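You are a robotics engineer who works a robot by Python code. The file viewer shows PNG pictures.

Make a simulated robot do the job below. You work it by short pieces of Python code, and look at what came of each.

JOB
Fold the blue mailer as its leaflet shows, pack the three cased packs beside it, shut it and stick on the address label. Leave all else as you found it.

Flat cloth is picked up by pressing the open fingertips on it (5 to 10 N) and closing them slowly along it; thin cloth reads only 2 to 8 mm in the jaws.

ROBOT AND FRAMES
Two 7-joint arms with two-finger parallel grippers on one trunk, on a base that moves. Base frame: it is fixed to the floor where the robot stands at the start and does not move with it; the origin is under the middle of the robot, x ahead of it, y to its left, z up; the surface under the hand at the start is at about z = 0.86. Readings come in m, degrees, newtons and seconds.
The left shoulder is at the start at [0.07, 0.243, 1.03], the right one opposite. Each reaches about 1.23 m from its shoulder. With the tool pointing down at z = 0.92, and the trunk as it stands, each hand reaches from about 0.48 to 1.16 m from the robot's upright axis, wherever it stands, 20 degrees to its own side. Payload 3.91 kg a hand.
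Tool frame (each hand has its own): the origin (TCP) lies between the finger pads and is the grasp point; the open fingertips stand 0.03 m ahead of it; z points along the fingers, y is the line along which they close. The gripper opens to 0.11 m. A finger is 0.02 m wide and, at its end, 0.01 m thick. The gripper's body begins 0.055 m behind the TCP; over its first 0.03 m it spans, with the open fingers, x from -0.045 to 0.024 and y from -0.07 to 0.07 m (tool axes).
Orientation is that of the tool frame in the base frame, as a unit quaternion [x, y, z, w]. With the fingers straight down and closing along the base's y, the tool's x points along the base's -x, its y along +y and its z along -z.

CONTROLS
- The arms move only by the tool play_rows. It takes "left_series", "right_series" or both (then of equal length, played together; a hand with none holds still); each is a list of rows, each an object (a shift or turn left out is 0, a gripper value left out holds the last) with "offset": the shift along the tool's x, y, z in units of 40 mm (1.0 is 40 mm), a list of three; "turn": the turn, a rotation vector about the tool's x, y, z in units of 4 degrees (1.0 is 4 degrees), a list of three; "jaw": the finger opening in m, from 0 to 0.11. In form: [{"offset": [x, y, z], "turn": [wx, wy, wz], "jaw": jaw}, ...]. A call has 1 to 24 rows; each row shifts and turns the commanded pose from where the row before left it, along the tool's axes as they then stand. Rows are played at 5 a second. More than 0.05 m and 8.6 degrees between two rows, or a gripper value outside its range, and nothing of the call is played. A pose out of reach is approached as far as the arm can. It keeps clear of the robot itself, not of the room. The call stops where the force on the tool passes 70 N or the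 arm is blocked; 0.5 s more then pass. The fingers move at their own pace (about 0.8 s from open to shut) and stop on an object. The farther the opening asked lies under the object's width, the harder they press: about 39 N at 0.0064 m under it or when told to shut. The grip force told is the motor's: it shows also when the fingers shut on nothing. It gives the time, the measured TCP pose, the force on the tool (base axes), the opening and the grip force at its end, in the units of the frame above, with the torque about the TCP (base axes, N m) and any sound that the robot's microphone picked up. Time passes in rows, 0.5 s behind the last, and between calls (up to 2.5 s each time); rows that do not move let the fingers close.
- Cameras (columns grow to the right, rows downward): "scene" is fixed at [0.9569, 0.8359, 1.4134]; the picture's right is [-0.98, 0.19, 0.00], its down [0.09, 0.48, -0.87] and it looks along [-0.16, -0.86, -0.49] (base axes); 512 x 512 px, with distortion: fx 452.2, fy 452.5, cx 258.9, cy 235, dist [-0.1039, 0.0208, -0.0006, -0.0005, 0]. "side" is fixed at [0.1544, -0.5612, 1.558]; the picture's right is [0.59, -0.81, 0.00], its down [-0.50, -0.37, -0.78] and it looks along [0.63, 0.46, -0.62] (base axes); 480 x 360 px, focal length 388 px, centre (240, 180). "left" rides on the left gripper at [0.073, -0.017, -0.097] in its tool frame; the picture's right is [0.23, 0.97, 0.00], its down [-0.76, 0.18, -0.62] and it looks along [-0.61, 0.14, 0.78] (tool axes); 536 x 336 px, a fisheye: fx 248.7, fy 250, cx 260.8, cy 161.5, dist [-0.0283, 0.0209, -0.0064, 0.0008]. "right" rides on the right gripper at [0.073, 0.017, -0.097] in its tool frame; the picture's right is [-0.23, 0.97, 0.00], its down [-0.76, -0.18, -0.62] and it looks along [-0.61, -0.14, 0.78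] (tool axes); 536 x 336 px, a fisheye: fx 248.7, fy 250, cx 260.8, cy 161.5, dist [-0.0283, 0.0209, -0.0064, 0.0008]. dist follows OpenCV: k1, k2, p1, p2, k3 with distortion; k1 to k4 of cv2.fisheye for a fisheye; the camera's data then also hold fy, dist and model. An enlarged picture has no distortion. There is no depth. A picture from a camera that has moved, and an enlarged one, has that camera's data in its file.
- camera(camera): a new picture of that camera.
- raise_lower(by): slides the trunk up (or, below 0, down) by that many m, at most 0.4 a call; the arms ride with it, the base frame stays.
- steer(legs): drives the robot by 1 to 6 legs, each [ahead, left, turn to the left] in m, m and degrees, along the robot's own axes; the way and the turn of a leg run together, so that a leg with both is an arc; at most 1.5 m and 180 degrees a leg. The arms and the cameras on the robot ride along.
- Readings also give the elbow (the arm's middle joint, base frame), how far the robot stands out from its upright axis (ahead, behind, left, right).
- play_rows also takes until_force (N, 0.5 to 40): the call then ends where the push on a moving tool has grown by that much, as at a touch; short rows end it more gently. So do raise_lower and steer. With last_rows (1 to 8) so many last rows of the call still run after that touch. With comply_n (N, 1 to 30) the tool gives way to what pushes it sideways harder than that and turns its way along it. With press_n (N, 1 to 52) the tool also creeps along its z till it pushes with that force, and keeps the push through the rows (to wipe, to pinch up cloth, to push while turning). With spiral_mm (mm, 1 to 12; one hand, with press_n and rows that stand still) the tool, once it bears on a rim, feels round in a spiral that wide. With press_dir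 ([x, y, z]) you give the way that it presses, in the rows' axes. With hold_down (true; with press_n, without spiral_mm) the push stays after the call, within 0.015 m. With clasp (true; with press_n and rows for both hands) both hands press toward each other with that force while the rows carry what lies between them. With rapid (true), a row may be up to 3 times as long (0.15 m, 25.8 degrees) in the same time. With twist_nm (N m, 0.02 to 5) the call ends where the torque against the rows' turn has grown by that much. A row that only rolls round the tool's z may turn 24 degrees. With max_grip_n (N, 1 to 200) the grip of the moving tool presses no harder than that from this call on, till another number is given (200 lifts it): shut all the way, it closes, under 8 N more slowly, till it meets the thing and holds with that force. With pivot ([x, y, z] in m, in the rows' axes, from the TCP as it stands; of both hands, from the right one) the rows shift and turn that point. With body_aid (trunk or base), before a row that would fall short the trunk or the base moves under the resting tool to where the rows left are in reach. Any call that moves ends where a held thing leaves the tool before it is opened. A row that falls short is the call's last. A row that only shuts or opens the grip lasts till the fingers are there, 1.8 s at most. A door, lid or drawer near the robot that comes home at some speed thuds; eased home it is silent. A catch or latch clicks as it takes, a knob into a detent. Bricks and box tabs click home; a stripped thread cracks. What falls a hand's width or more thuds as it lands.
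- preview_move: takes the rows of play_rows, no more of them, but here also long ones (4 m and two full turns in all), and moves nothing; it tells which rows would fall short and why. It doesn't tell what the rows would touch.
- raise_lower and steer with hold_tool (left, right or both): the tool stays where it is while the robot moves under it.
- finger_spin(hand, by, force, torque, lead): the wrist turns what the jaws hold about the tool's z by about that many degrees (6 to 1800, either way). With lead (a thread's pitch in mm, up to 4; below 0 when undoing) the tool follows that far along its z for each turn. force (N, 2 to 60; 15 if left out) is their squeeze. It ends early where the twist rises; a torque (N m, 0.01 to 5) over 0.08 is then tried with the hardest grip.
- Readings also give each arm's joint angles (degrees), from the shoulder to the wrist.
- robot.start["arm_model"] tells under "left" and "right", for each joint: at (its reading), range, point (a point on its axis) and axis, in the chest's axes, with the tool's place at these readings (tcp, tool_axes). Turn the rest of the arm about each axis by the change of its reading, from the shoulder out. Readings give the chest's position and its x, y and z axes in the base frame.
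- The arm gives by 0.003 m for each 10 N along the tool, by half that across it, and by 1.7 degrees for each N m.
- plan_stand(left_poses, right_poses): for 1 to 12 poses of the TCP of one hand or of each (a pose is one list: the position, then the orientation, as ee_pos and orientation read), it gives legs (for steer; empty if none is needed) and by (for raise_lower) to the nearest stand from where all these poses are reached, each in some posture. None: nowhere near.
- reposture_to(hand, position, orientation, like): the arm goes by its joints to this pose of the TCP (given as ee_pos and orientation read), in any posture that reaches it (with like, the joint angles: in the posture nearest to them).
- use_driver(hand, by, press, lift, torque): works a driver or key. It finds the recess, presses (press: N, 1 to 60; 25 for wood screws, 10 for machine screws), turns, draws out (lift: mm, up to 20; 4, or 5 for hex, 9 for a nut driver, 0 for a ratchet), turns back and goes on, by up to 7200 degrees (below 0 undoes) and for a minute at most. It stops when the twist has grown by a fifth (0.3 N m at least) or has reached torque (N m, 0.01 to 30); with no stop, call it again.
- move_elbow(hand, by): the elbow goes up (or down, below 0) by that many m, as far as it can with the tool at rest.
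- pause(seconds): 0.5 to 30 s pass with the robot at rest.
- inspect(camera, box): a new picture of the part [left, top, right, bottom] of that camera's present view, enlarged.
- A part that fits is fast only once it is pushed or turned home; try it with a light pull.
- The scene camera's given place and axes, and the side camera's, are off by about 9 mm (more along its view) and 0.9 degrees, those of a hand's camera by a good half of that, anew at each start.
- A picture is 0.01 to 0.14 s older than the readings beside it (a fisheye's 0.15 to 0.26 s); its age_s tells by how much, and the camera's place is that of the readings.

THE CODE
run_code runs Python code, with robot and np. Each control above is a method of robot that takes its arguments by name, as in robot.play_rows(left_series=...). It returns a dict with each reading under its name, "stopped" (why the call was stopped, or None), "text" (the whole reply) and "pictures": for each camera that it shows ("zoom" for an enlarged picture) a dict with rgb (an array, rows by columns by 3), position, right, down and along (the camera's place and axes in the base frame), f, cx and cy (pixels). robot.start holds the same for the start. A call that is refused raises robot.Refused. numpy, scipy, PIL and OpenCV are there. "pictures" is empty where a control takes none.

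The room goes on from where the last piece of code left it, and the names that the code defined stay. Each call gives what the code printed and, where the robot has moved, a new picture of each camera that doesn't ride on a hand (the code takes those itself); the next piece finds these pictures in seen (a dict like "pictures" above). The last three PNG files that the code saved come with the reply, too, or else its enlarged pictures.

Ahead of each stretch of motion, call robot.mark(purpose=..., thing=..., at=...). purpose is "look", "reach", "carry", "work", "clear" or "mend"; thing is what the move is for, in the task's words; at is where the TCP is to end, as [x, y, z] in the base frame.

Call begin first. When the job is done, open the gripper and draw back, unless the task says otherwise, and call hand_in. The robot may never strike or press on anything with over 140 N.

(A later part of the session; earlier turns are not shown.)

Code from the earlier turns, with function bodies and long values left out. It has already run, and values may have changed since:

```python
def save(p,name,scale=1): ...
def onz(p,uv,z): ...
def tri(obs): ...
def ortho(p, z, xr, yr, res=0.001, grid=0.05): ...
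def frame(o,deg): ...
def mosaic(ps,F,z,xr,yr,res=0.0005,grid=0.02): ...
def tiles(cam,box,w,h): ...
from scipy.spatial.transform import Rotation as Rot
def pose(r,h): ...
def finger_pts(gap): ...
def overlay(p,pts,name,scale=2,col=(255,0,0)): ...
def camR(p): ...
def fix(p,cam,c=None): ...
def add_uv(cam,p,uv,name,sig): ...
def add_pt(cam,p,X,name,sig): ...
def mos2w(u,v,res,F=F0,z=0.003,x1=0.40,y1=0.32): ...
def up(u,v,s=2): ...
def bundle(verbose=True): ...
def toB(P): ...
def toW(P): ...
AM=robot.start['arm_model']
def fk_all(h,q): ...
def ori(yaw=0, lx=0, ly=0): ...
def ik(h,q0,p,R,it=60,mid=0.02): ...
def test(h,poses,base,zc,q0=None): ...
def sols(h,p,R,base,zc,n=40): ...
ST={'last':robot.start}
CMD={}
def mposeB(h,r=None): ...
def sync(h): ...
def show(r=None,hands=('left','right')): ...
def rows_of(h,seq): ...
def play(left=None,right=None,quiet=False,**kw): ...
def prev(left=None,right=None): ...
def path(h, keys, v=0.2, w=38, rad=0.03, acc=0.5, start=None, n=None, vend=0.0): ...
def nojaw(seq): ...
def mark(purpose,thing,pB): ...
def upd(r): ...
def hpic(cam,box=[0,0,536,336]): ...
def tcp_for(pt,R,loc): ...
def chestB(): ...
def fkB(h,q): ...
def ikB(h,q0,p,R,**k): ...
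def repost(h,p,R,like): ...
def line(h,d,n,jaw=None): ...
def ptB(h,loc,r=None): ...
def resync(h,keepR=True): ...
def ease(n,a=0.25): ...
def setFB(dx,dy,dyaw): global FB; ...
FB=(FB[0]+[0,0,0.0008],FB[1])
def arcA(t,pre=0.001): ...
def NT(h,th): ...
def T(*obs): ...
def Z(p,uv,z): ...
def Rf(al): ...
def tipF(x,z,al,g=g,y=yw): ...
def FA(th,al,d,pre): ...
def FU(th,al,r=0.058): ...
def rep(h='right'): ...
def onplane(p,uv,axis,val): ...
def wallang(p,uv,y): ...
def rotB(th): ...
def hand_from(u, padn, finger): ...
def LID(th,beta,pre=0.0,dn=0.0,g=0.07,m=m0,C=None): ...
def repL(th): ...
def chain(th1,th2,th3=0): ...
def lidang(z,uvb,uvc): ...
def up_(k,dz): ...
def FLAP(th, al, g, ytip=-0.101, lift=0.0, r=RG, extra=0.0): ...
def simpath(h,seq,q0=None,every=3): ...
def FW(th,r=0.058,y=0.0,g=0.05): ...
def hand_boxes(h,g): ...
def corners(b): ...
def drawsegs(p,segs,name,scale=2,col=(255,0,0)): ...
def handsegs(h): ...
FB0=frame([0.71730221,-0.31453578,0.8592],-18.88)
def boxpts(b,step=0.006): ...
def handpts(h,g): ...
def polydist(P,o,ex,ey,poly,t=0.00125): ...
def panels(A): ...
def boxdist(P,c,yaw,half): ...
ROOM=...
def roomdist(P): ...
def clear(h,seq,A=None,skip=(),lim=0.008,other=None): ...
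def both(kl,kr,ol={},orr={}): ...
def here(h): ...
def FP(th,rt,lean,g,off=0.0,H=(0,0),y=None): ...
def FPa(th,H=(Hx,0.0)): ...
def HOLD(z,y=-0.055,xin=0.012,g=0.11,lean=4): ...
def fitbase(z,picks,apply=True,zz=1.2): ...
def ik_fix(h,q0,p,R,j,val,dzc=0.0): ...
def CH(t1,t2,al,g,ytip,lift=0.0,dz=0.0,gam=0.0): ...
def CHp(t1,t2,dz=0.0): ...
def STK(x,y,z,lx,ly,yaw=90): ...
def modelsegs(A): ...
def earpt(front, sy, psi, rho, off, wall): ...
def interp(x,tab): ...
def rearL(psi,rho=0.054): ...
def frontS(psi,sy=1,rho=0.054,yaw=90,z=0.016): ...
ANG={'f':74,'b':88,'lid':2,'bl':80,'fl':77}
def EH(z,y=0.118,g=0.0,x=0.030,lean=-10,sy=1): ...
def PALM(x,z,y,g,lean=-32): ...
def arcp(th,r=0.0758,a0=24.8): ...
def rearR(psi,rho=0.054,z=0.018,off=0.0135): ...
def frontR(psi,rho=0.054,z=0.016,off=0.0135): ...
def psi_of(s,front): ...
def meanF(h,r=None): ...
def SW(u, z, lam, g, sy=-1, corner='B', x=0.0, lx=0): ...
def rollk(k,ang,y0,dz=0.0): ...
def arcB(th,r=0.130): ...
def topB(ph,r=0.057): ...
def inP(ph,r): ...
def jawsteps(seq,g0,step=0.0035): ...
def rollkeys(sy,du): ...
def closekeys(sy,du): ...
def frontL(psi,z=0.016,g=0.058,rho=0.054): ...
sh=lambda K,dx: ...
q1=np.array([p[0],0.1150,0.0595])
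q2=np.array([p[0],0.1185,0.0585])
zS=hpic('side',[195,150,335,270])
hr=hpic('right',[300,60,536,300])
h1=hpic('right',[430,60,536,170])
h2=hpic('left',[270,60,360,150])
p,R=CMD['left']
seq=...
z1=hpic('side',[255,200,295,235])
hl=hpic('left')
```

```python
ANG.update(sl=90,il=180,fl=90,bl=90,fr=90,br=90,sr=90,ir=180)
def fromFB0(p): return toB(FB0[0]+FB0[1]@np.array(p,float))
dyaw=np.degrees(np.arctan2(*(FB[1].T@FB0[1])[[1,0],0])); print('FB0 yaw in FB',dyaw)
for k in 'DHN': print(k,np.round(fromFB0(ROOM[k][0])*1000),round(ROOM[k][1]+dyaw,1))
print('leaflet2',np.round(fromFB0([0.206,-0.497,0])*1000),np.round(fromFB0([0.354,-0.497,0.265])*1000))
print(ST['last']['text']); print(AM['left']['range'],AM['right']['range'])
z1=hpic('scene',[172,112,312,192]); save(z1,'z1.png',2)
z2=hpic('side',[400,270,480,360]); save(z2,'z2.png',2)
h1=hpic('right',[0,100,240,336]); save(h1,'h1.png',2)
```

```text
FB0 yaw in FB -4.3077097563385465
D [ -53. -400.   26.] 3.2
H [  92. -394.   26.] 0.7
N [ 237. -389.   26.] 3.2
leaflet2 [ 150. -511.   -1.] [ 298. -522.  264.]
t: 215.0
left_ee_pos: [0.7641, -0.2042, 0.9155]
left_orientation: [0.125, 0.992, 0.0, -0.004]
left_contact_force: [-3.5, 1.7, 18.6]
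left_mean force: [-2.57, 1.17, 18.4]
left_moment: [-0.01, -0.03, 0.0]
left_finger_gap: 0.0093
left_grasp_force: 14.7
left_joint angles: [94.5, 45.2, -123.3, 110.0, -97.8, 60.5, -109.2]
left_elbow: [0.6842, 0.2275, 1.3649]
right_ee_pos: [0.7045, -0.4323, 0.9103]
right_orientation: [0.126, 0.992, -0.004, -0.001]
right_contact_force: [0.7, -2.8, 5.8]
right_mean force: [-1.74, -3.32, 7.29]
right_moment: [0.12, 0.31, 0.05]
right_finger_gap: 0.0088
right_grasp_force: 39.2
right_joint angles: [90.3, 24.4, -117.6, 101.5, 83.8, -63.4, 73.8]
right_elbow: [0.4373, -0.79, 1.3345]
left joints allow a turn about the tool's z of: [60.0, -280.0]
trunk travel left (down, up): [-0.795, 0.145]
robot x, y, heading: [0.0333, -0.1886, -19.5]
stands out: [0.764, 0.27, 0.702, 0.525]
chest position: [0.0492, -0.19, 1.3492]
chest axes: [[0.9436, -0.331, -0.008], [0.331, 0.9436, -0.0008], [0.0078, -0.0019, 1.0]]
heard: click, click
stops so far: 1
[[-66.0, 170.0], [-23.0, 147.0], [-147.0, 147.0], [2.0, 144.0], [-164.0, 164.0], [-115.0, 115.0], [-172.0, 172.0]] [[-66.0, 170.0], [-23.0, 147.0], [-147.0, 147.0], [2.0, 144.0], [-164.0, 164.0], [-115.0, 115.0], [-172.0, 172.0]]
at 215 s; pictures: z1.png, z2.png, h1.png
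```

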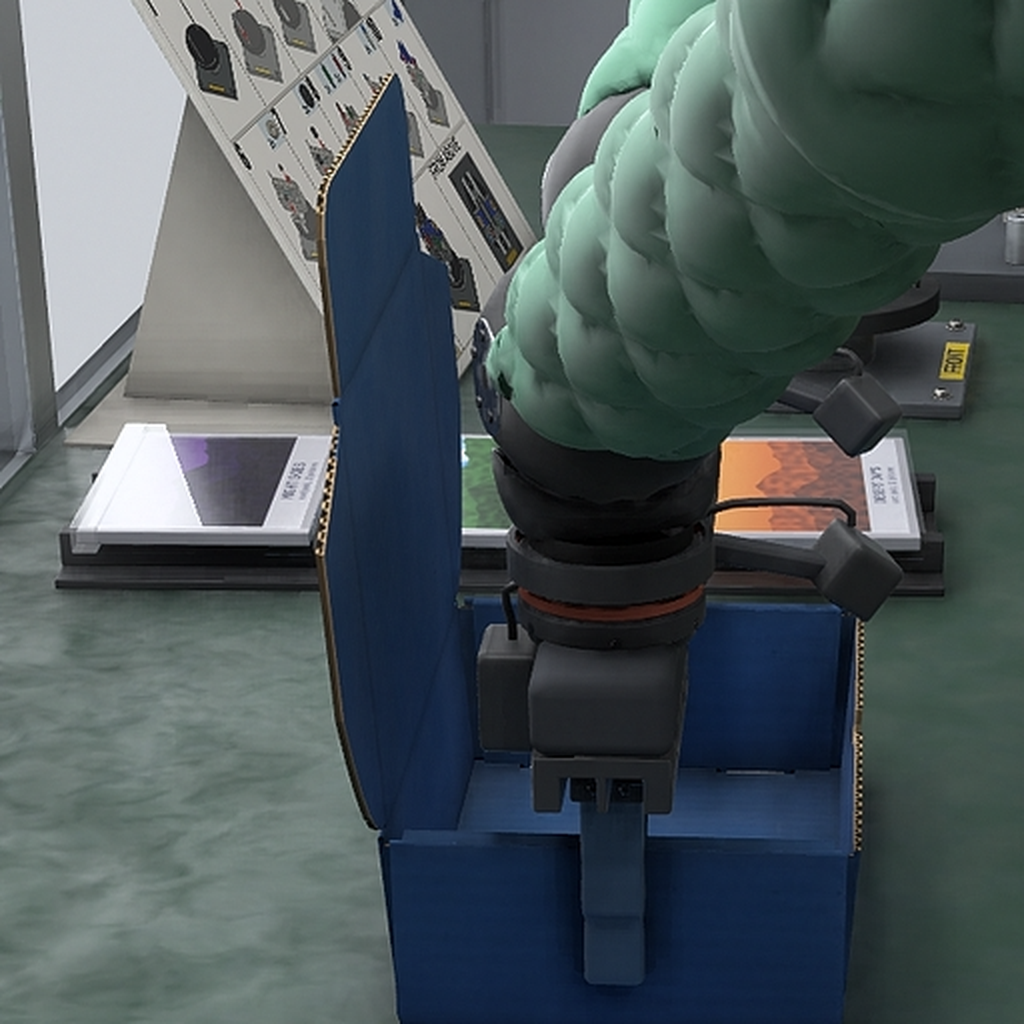

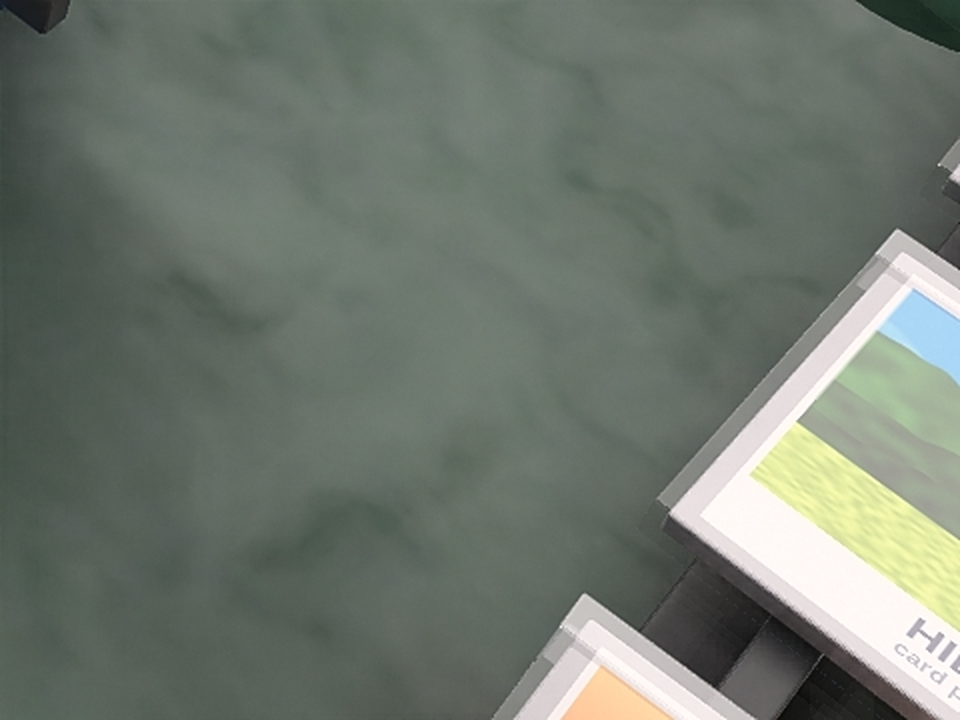

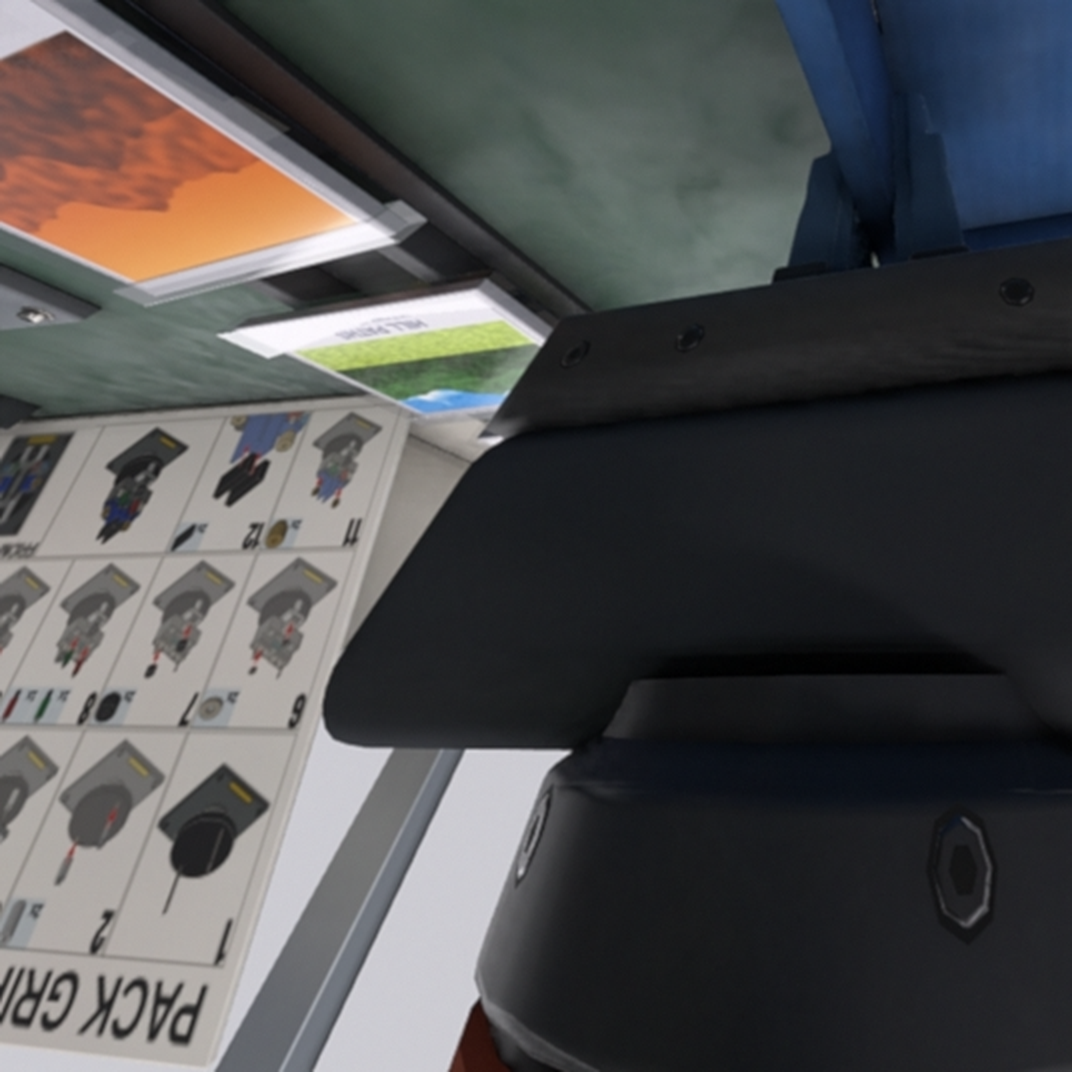

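```python
PL=0.158
def CL(c,yaw,lx,gap,zb=None,dl=0.004):
    # clasp poses for a pack with centre c (z = its underside), gap = finger back to pack end (below 0: squeeze)
    Q=Rot.from_euler('z',yaw,degrees=True).as_matrix(); R=Q@ori(0,lx,0); t=np.radians(abs(lx))
    zt=-dl+0.010*np.sin(t)*0.7; xt=(0.005-zt)*np.tan(t); out=[]
    for s in (1,-1):
        out.append((tcp_for(np.array(c)+Q@[xt,s*(PL/2+0.010+gap),zt],R,[0,0,0.03]),R,0.0))
    return out
PK={'D':([-0.053,-0.400,0.021],4.0,0),'H':([0.092,-0.394,0.021],0.7,-15),'N':([0.237,-0.389,0.021],3.2,-35)}
ANG.update(lid=-3)
for k,(c,yw,lx) in PK.items():
    L,Rr=CL(c,yw,lx,0.012); Lh,Rh=CL(np.array(c)+[0,0,0.08],yw,lx,0.0)
    print(k); clear('left',[L,Lh],ANG,skip=(k,),lim=0.025); clear('right',[Rr,Rh],ANG,skip=(k,),lim=0.025)
    simpath('left',path('left',[Lh,L]),every=100); simpath('right',path('right',[Rh,Rr]),every=100)
    zb={'D':0.0025,'H':0.0125,'N':0.0225}[k]
    L,Rr=CL([0.014,0,zb+0.003],0,lx,0.003); clear('left',[L],ANG,lim=0.012); clear('right',[Rr],ANG,lim=0.012)
    simpath('left',[L],every=100); simpath('right',[Rr],every=100)
```

```text
D
clear left {'rack/fing': (np.float64(23.2), 0), 'rack/tip': (np.float64(15.4), 0), 'table/tip': (np.float64(17.5), 0)}
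clear right {'rack/fing': (np.float64(21.3), 0), 'rack/tip': (np.float64(9.7), 0), 'table/tip': (np.float64(17.5), 0)}
0 [ -4. 113.  51.] [  89   46 -117  109 -101   64 -109] err 0 0 elb [-0.19  0.52  0.46] wr [-0.    0.11  0.24]
15 [ -60. -299.   47.] [  78    8 -104   91 -102   75  -85] err 0 0 elb [-0.09  0.18  0.37] wr [-0.06 -0.3   0.24]
0 [  -2. -125.   49.] [  86   27 -113  101   81  -67   72] err 0 0 elb [-0.18 -0.55  0.44] wr [-0.   -0.12  0.24]
13 [ -46. -501.   47.] [ 67  63 -89 105  75 -74  36] err 0 0 elb [-0.44 -0.78  0.38] wr [-0.05 -0.5   0.24]
clear left {'base/tip': (np.float64(-0.0), 0), 'earbl/brk': (np.float64(9.5), 0), 'earbl/fing': (np.float64(9.8), 0), 'inl/brk': (np.float64(4.1), 0), 'inl/fing': (np.float64(5.9), 0), 'inl/tip': (np.float64(10.9), 0), 'outl/brk': (np.float64(10.8), 0), 'table/tip': (np.float64(2.0), 0)}
clear right {'base/tip': (np.float64(-0.0), 0), 'earbr/brk': (np.float64(9.5), 0), 'earbr/fing': (np.float64(9.8), 0), 'inr/brk': (np.float64(4.1), 0), 'inr/fing': (np.float64(5.9), 0), 'inr/tip': (np.float64(10.9), 0), 'outr/brk': (np.float64(10.8), 0), 'table/tip': (np.float64(2.0), 0)}
0 [14. 92. 32.] [  87   43 -117  105 -100   63 -110] err 0 0 elb [-0.17  0.5   0.45] wr [0.01 0.09 0.22]
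0 [ 14. -92.  32.] [  84   23 -112   97   81  -66   72] err 0 0 elb [-0.16 -0.51  0.43] wr [ 0.01 -0.09  0.22]
H
clear left {'rack/fing': (np.float64(22.9), 0), 'rack/tip': (np.float64(17.4), 0), 'table/tip': (np.float64(16.7), 0)}
clear right {'rack/fing': (np.float64(19.2), 0), 'rack/tip': (np.float64(8.3), 0), 'table/tip': (np.float64(16.7), 0)}
0 [ -2. 114.  51.] [  89   46 -117  109 -101   64 -110] err 0 0 elb [-0.19  0.52  0.46] wr [-0.    0.11  0.24]
15 [  85. -293.   48.] [  80    6 -105   79 -113   71  -94] err 0 0 elb [-0.08  0.17  0.38] wr [ 0.04 -0.29  0.23]
0 [   0. -124.   49.] [  86   26 -113  101   81  -67   72] err 0 0 elb [-0.18 -0.54  0.44] wr [-0.   -0.12  0.24]
13 [  87. -495.   48.] [ 66  55 -85  94  66 -64  37] err 0 0 elb [-0.38 -0.74  0.36] wr [ 0.04 -0.5   0.23]
clear left {'base/tip': (np.float64(9.2), 0), 'earbl/fing': (np.float64(9.8), 0), 'earfl/fing': (np.float64(9.9), 0), 'inl/brk': (np.float64(8.2), 0), 'inl/fing': (np.float64(5.9), 0), 'inl/tip': (np.float64(10.9), 0), 'table/tip': (np.float64(11.2), 0)}
clear right {'base/tip': (np.float64(9.2), 0), 'earbr/fing': (np.float64(9.8), 0), 'earfr/fing': (np.float64(9.9), 0), 'inr/brk': (np.float64(8.2), 0), 'inr/fing': (np.float64(5.9), 0), 'inr/tip': (np.float64(10.9), 0), 'table/tip': (np.float64(11.2), 0)}
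0 [ 8. 92. 42.] [  88   45 -118  113 -121   61  -96] err 0 0 elb [-0.18  0.51  0.46] wr [-0.04  0.09  0.23]
0 [  8. -92.  42.] [  86   24 -115  104   63  -63   86] err 0 0 elb [-0.17 -0.53  0.44] wr [-0.04 -0.09  0.23]
N
clear left {'rack/fing': (np.float64(18.9), 0), 'rack/tip': (np.float64(18.0), 0), 'table/tip': (np.float64(15.8), 0)}
clear right {'leaf2/body': (np.float64(4.3), 0), 'leaf2/brk': (np.float64(4.3), 0), 'leaf2/fing': (np.float64(7.0), 0), 'leaf2/rail': (np.float64(-2.9), 0), 'leaf2/side': (np.float64(8.1), 0), 'rack/fing': (np.float64(14.3), 0), 'rack/tip': (np.float64(7.6), 0), 'table/tip': (np.float64(15.8), 0)}
0 [  0. 114.  51.] [  89   46 -117  109 -101   64 -109] err 0 0 elb [-0.19  0.52  0.46] wr [-0.    0.11  0.24]
16 [ 218. -289.   46.] [  80    2 -109   65 -129   63  -91] err 0 0 elb [-0.09  0.13  0.39] wr [ 0.11 -0.29  0.2 ]
0 [   2. -123.   48.] [  86   26 -113  101   81  -67   72] err 0 0 elb [-0.18 -0.54  0.44] wr [ 0.   -0.12  0.24]
15 [ 229. -491.   46.] [ 63  46 -79  79  55 -47  33] err 0 0 elb [-0.33 -0.69  0.32] wr [ 0.12 -0.5   0.2 ]
clear left {'earbl/fing': (np.float64(9.8), 0), 'earfl/brk': (np.float64(9.8), 0), 'earfl/fing': (np.float64(9.8), 0), 'earfl/rail': (np.float64(12.0), 0), 'inl/brk': (np.float64(6.0), 0), 'inl/fing': (np.float64(5.9), 0), 'inl/rail': (np.float64(10.3), 0), 'inl/tip': (np.float64(10.9), 0), 'outl/brk': (np.float64(11.7), 0), 'outl/rail': (np.float64(10.3), 0)}
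clear right {'earbr/fing': (np.float64(9.8), 0), 'earfr/brk': (np.float64(9.8), 0), 'earfr/fing': (np.float64(9.8), 0), 'earfr/rail': (np.float64(12.0), 0), 'inr/brk': (np.float64(6.0), 0), 'inr/fing': (np.float64(5.9), 0), 'inr/rail': (np.float64(10.3), 0), 'inr/tip': (np.float64(10.9), 0), 'outr/brk': (np.float64(11.7), 0), 'outr/rail': (np.float64(10.3), 0)}
0 [ 0. 92. 50.] [  85   47 -119  120 -150   65  -79] err 0 0 elb [-0.19  0.53  0.44] wr [-0.11  0.09  0.21]
0 [  0. -92.  50.] [  85   25 -117  111   35  -68  102] err 0 0 elb [-0.17 -0.54  0.43] wr [-0.11 -0.09  0.21]
at 215 s; pictures: none, as the robot has not moved
```

```python
c,yw,lx=PK['D']; L,Rr=CL(np.array(c)+[0,0,0.035],yw,lx,0.014)
pl,Rl=CMD['left']; pr,Rq=CMD['right']
sl0=[(pl+[0,-0.001,0.004],Rl,0.032),(pl+[0,-0.001,0.008],Rl,None)]; sr0=[(pr+[0,0,0.002],Rq,0.032),(pr+[0,0,0.006],Rq,None)]
kl=[(pl+[0,-0.001,0.088],Rl,0.032),([-0.045,-0.20,0.14],L[1],0.0),L]
kr=[(pr+[0,0,0.092],Rq,0.032),([-0.04,-0.43,0.14],Rr[1],0.0),Rr]
sl,sr=both(kl,kr,dict(v=[0.15,0.25,0.18],rad=[0.025,0.05],start=(sl0[-1][0],Rl,0.032)),dict(v=[0.15,0.25,0.18],rad=[0.025,0.05],start=(sr0[-1][0],Rq,0.032)))
sl=sl0+jawsteps(sl,0.032); sr=sr0+jawsteps(sr,0.032); print(len(sl))
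clear('left',sl[1:],ANG,other=sr[1:],lim=0.01); clear('right',sr[1:],ANG,lim=0.01)
rr=prev(left=sl,right=sr)
if 'every row' in rr['text']:
    mark('reach','Desert pack',(L[0]+Rr[0])/2)
    r=play(left=sl,right=sr); print(toB(r['left_elbow']),toB(r['right_elbow']))
    hl=hpic('left'); save(hl,'hl.png',2); hr=hpic('right'); save(hr,'hr.png',2)
    zA=hpic('scene',[172,112,322,242]); save(zA,'zA.png',2)
```

```text
17
clear left {'earbl/fing': (np.float64(1.3), 0), 'earbl/tip': (np.float64(0.8), 0), 'earfl/fing': (np.float64(0.8), 0), 'earfl/tip': (np.float64(0.8), 0), 'inl/fing': (np.float64(0.5), 1), 'inl/tip': (np.float64(0.3), 0), 'outl/fing': (np.float64(0.8), 1), 'outl/tip': (np.float64(0.8), 1)}
clear right {'earbr/fing': (np.float64(-1.2), 0), 'earbr/tip': (np.float64(-1.1), 0), 'earfr/fing': (np.float64(-1.2), 0), 'earfr/tip': (np.float64(-1.1), 1), 'inr/fing': (np.float64(0.2), 0), 'inr/tip': (np.float64(-0.1), 2), 'outr/fing': (np.float64(-0.7), 0), 'outr/tip': (np.float64(-0.8), 1)}
preview: every row is in reach
left p [ -57.4 -297.3   81.4] err [ 2.8 -0.1 -0.6] [ 0.1  0.6 -0.2] F [ 0.29 -0.34 -0.6 ] M [-0.03  0.    0.02] gap 0.0002 grip 26.9 q [  90    6 -114   94  -92   66  -83]
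right p [ -45.5 -501.2   81.5] err [ 0.3  1.6 -0.5] [0.1 0.  0. ] F [-0.03  0.1   0.  ] M [ 0.   -0.01  0.01] gap 0.0 grip 30.4 q [  96   61 -122  108   84  -64   40]
  | left joints allow a turn about the tool's z of: [80.0, -250.0] / right joints allow a turn about the tool's z of: [130.0, -210.0] / stops so far: 1
[-0.07740047  0.16409811  0.4819    ] [-0.40651681 -0.77377858  0.5073    ]
at 220 s; pictures: scene, side, hl.png, hr.png, zA.png
```

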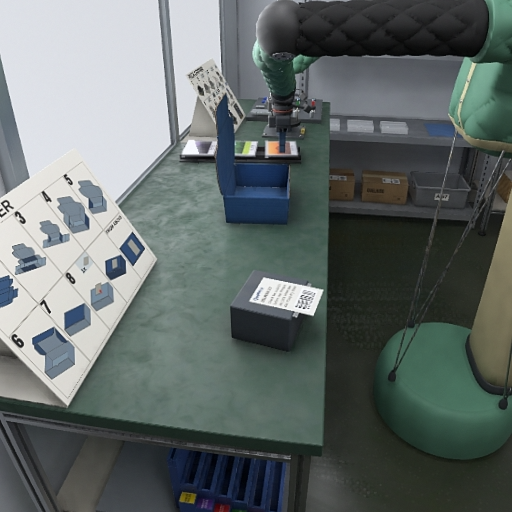

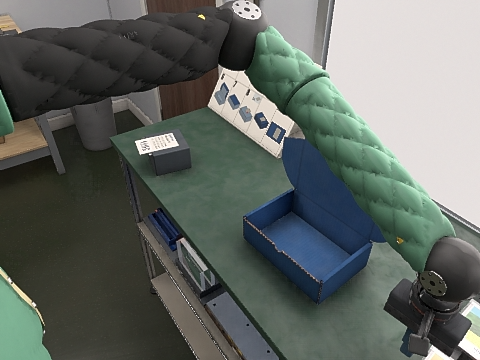

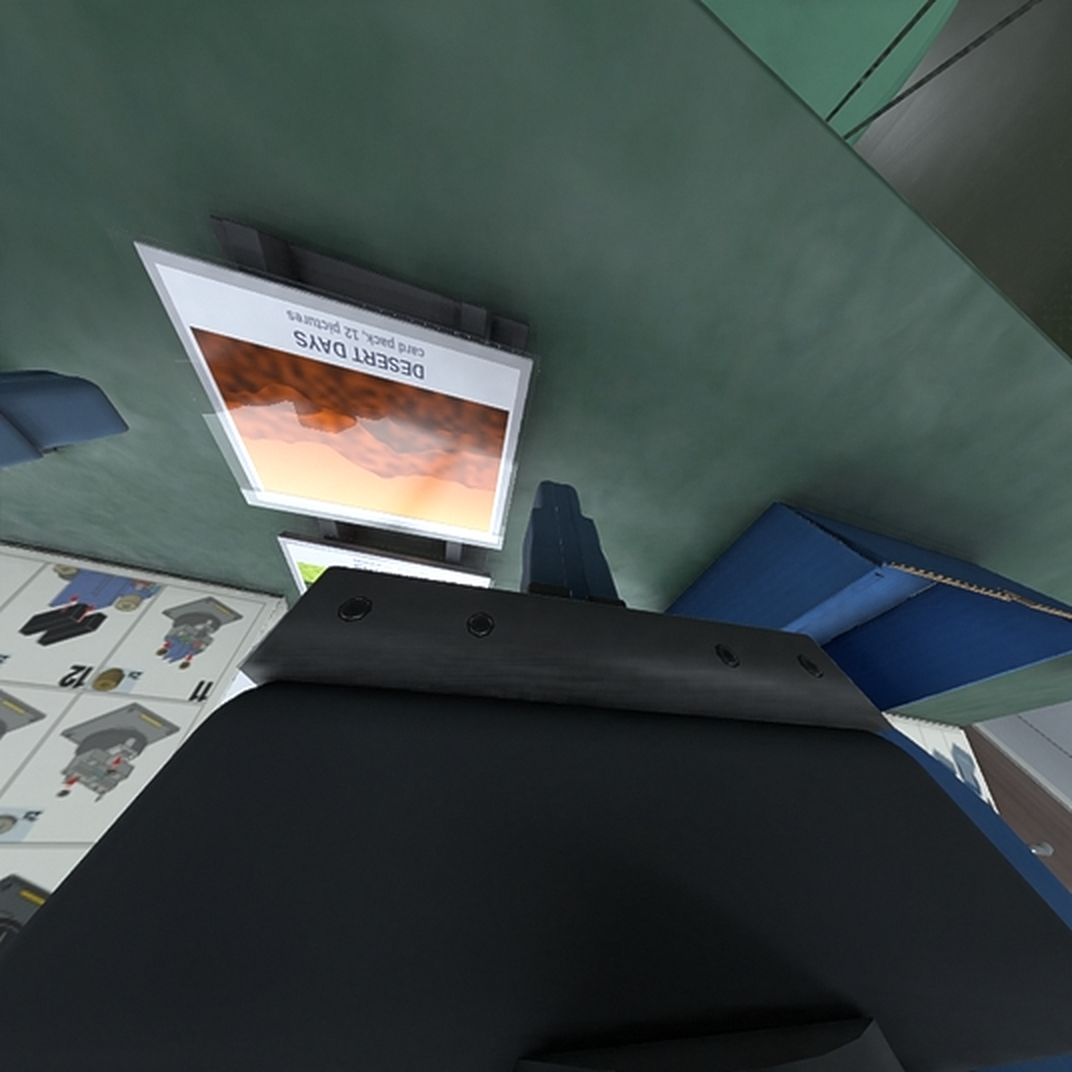

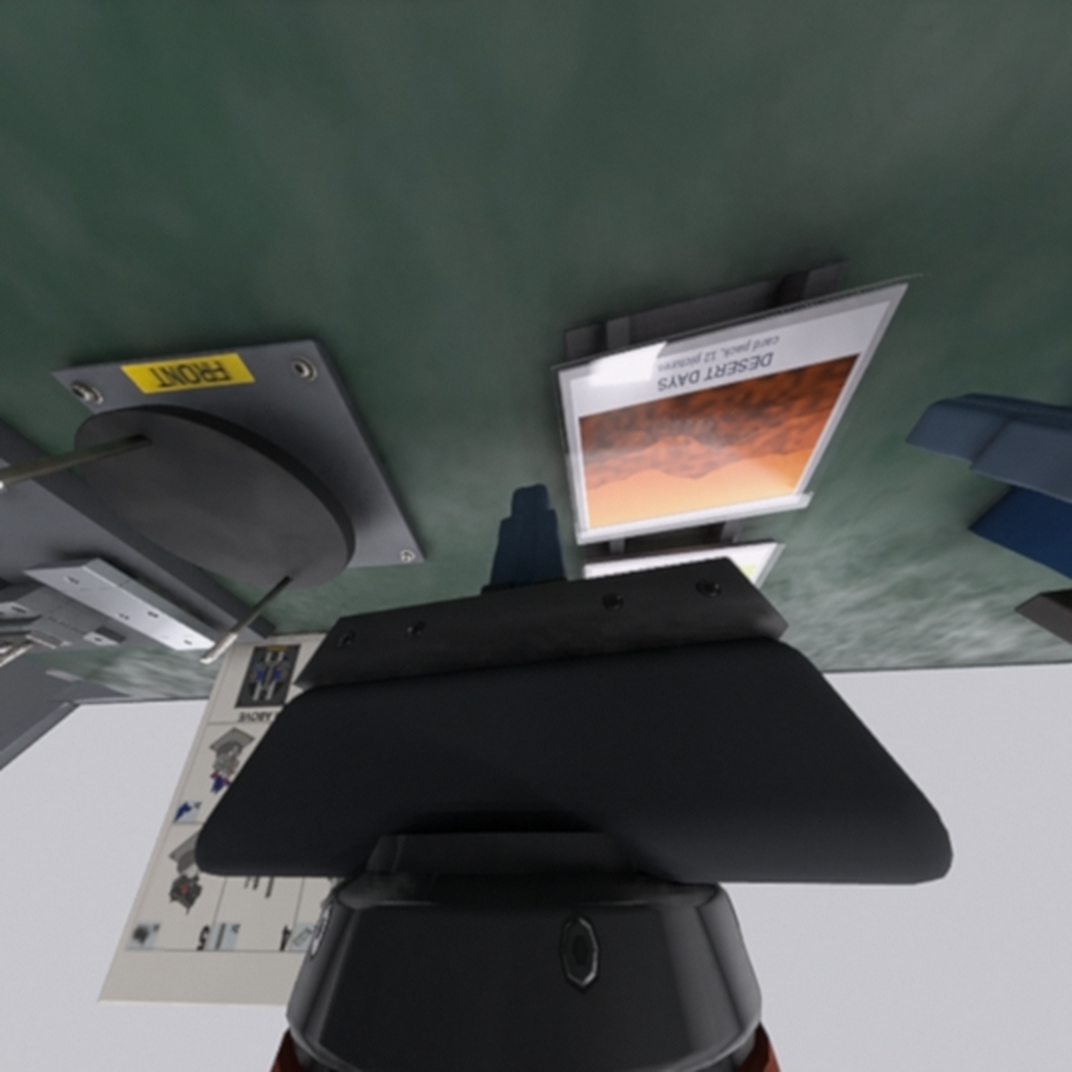

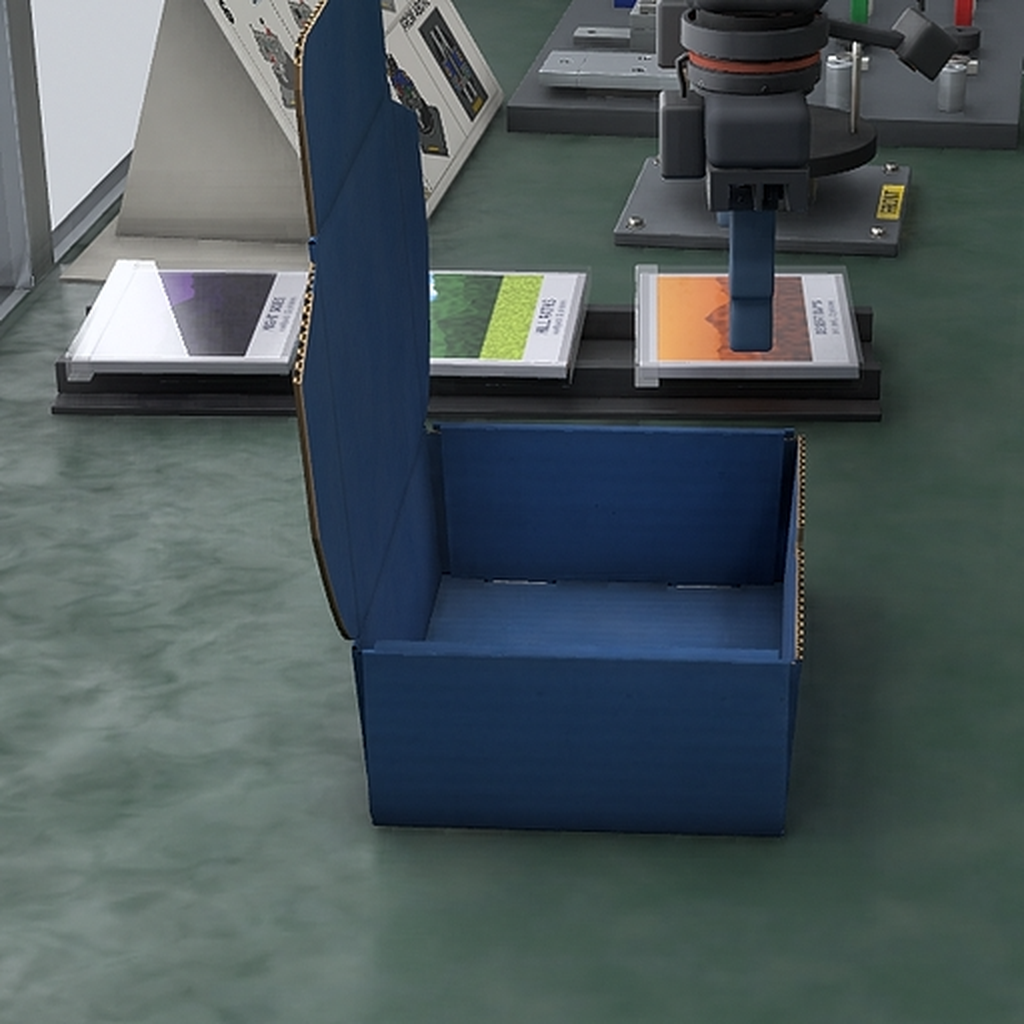

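```python
for a,b in (((531,358),(908,283)),((134,241),(558,371)),((246,503),(578,544)),((501,547),(806,506)),((191,326),(579,417)),((508,411),(858,354))): print(T((hl,a),(hr,b)))
print('H',T((hl,(279,536)),(hr,(583,565))),T((hl,(491,578)),(hr,(778,543))))
print('leaflet corner',T((hl,(285,599)),(zA,(428,243))), Z(hl,(285,599),3))
h1=hpic('left',[60,30,290,200]); save(h1,'h1.png',2)
h2=hpic('right',[265,30,475,200]); save(h2,'h2.png',2)
z1=hpic('scene',[258,140,308,180]); save(z1,'z1.png',2)
```

```text
(array([-112.9, -328.2,   31.3]), array([0.2, 0.2]))
(array([-104.4, -479.9,   27.5]), array([0.5, 0.5]))
(array([   8.9, -476.6,   33.9]), array([0.6, 0.6]))
(array([  -0.6, -318.2,   33.8]), array([0.8, 0.8]))
(array([ -81.3, -470.5,   29.2]), array([0., 0.]))
(array([ -88.6, -333.2,   30.9]), array([0.2, 0.2]))
H (array([  40.8, -472.9,   26.2]), array([0.5, 0.5])) (array([  36.4, -318.9,   30.5]), array([0.7, 0.7]))
leaflet corner (array([ 124.1, -492.7,   31. ]), array([7.1, 7.1])) [ 157.  -515.2    3. ]
at 220 s; pictures: h1.png, h2.png, z1.png
```

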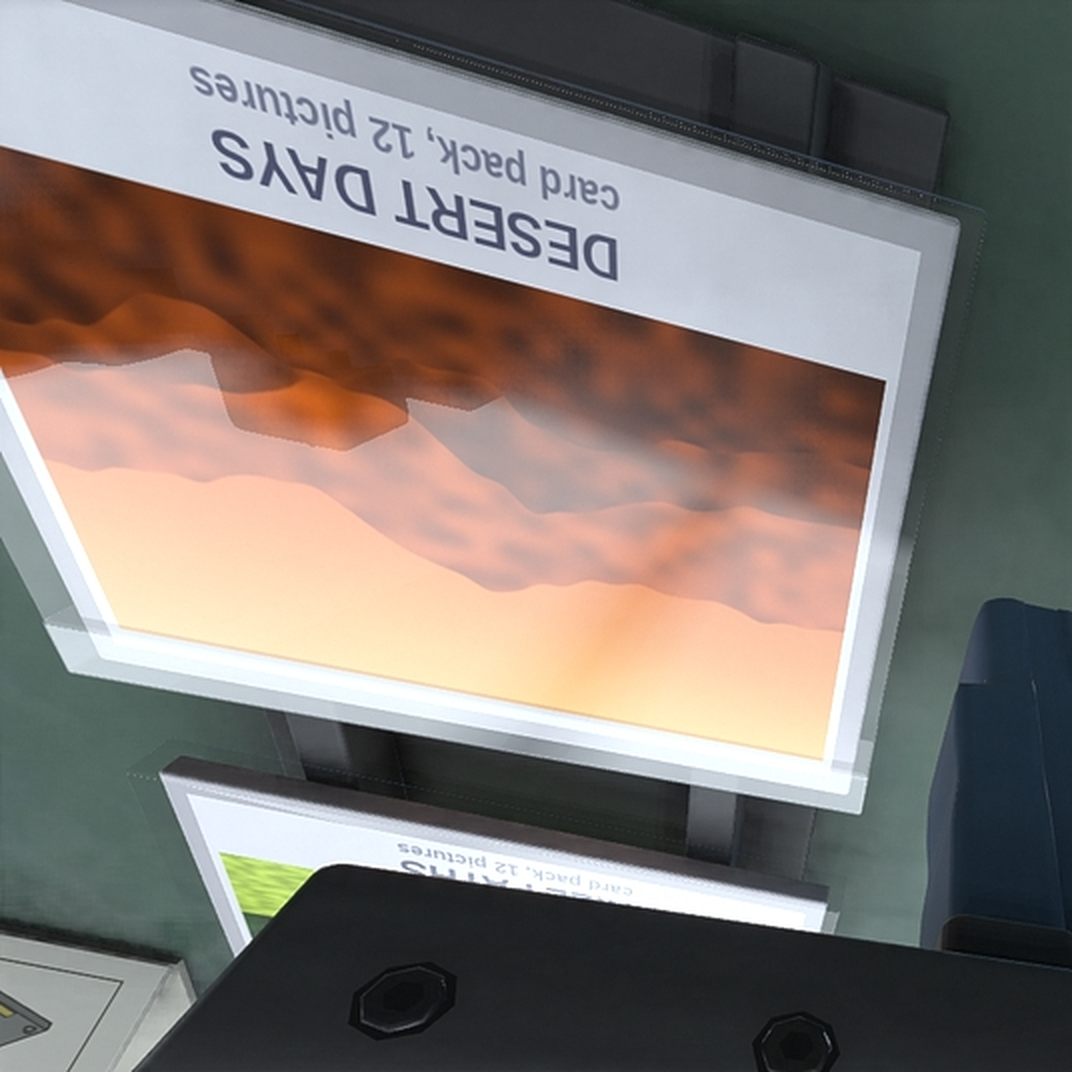

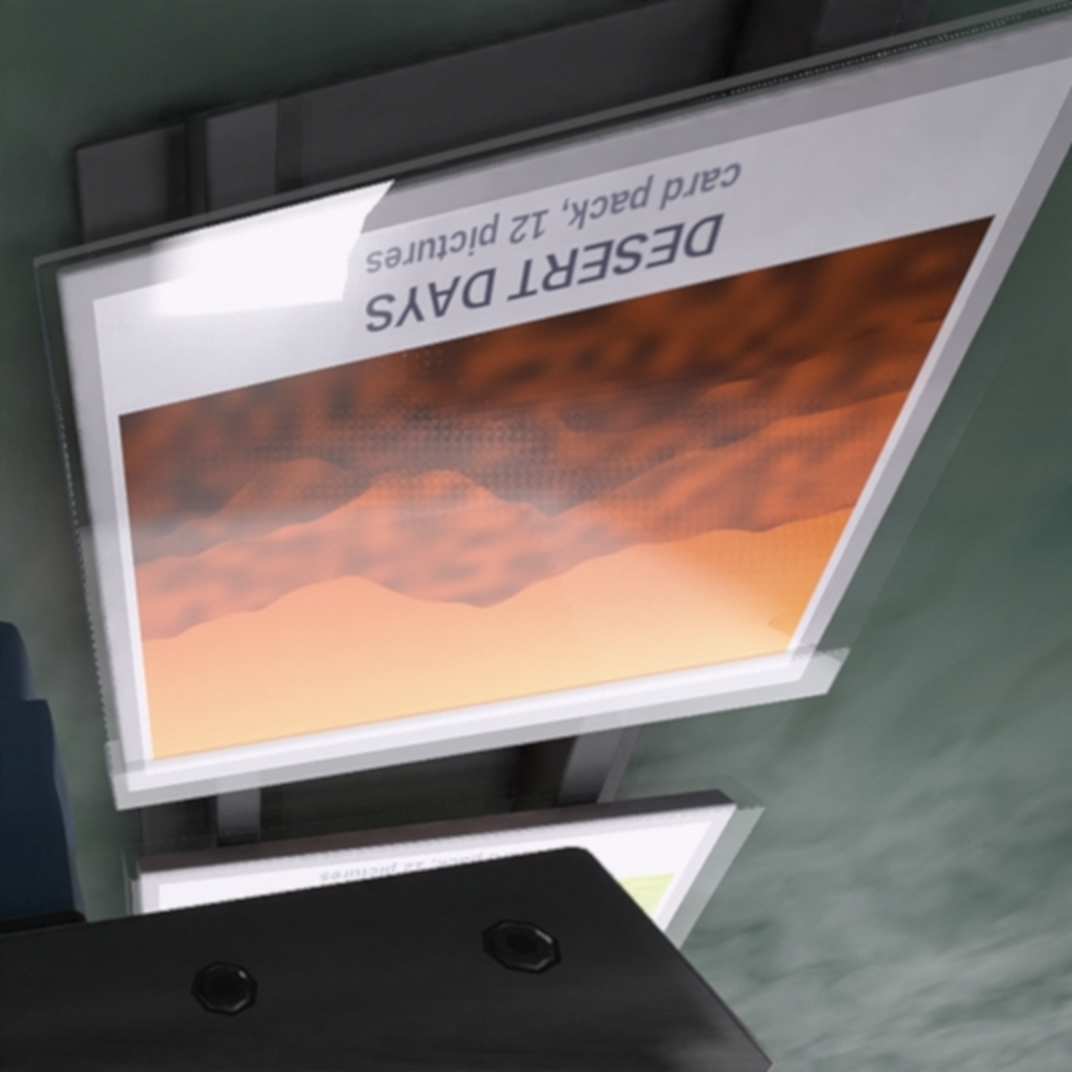

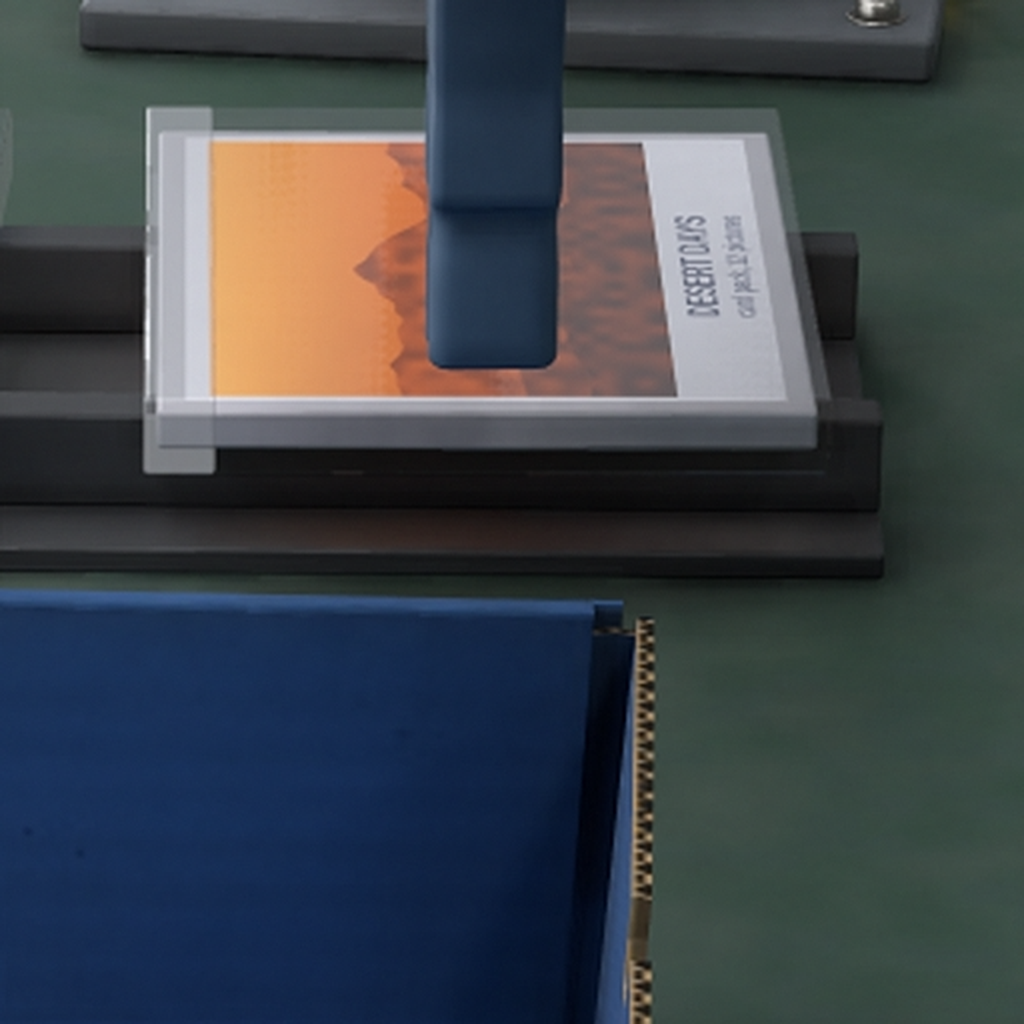

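```python
print('far -y top',T((h1,(70,672)),(h2,(119,808)),(z1,(147,108))))
print('far +y top',T((h1,(862,813)),(h2,(827,693)),(z1,(146,400))))
print('near +y top',T((h1,(985,212)),(z1,(832,408))),'near -y top',T((h2,(35,262)),(z1,(778,109))))
print('cap bottom +y',T((h2,(850,648)),(z1,(216,472))))
print('rail top',T((h1,(820,65)),(z1,(879,421))),T((h2,(205,112)),(z1,(857,234))))
zS=hpic('side',[235,175,395,315]); save(zS,'zS.png',2)
print('box',Z(zA,(373,823),0),Z(zA,(784,835),0),Z(hl,(778,503),0))
```

```text
far -y top (array([   9.5, -476. ,   33.1]), array([0. , 0.6, 0.6]))
far +y top (array([   0.8, -317.1,   33.5]), array([0.3, 0.6, 0.4]))
near +y top (array([-114.6, -323.9,   31.8]), array([0.3, 0.3])) near -y top (array([-106.8, -483.3,   32.3]), array([0.2, 0.2]))
cap bottom +y (array([  -8.6, -309.4,   25.4]), array([3.6, 3.6]))
rail top (array([-123.6, -351.2,   19.9]), array([0.2, 0.2])) (array([-121.3, -453.5,   18.8]), array([0., 0.]))
box [ 79.2 122.9   0. ] [-80.8 123.    0. ] [ -78.5 -117.4    0. ]
at 220 s; pictures: zS.png
```

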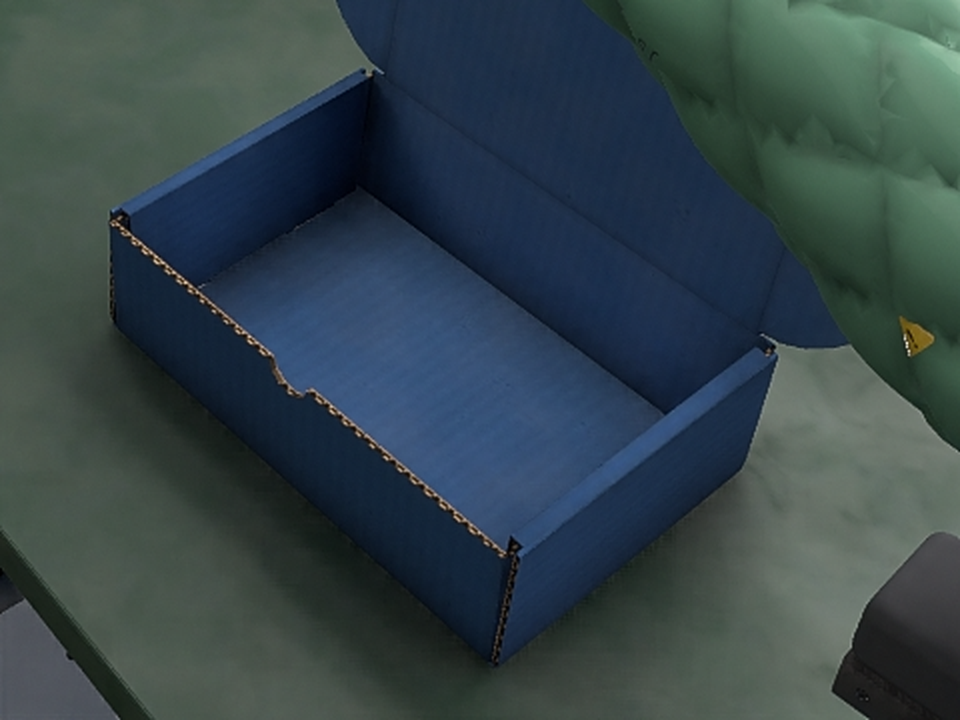

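```python
PL=0.159
OFF={'left':np.array([-0.0028,0.0001,0.0006]),'right':np.array([-0.0003,-0.0016,0.0005])}
def CLo(c,yaw,lx,gap,dl=0.003):
    L,Rr=CL(c,yaw,lx,gap,dl=dl); return (L[0]+OFF['left'],L[1],0.0),(Rr[0]+OFF['right'],Rr[1],0.0)
cD=np.array([-0.0528,-0.4001,0.0195]); yD=3.3
L1,R1=CLo(cD,yD,0,0.009); L2,R2=CLo(cD,yD,0,0.0); L3,R3=CLo(cD,yD,0,-0.0055)
o=dict(v=[0.08,0.03,0.015],rad=[0.006,0],acc=0.3)
sl,sr=both([L1,L2,L3],[R1,R2,R3],o,o); sl=nojaw(sl+sl[-1:]*2); sr=nojaw(sr+sr[-1:]*2)
mark('reach','Desert pack',(L3[0]+R3[0])/2)
r=play(left=sl,right=sr); print(meanF('left'),meanF('right'), np.round(ptB('left',[0,-0.01,0.03])*1000,1),np.round(ptB('right',[0,0.01,0.03])*1000,1))
h1=hpic('left',[60,30,330,200]); save(h1,'h1.png',2)
h2=hpic('right',[225,30,495,200]); save(h2,'h2.png',2)
z1=hpic('scene',[258,135,308,175]); save(z1,'z1.png',2)
```

```text
left p [ -58.7 -313.1   47.8] err [1.7 3.1 0.7] [0.7 0.7 0.3] F [-0.78 15.71  3.7 ] M [ 0.2   0.04 -0.04] gap 0.0002 grip 27.0 q [  88    3 -115   91  -92   65  -83]
right p [ -48.2 -489.    46.3] err [ 0.1 -3.4 -0.7] [-0.5  0.3 -0.4] F [  2.03 -14.97   0.5 ] M [-0.25 -0.   -0.01] gap 0.0 grip 29.4 q [  95   59 -124  108   82  -61   43]
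  | left joints allow a turn about the tool's z of: [80.0, -260.0] / right joints allow a turn about the tool's z of: [130.0, -210.0] / stops so far: 1
[-0.51 15.48  4.24] [  0.68 -14.9    0.49] [ -58.5 -322.7   17.7] [ -48.8 -479.2   16.2]
at 221 s; pictures: scene, side, h1.png, h2.png, z1.png
```

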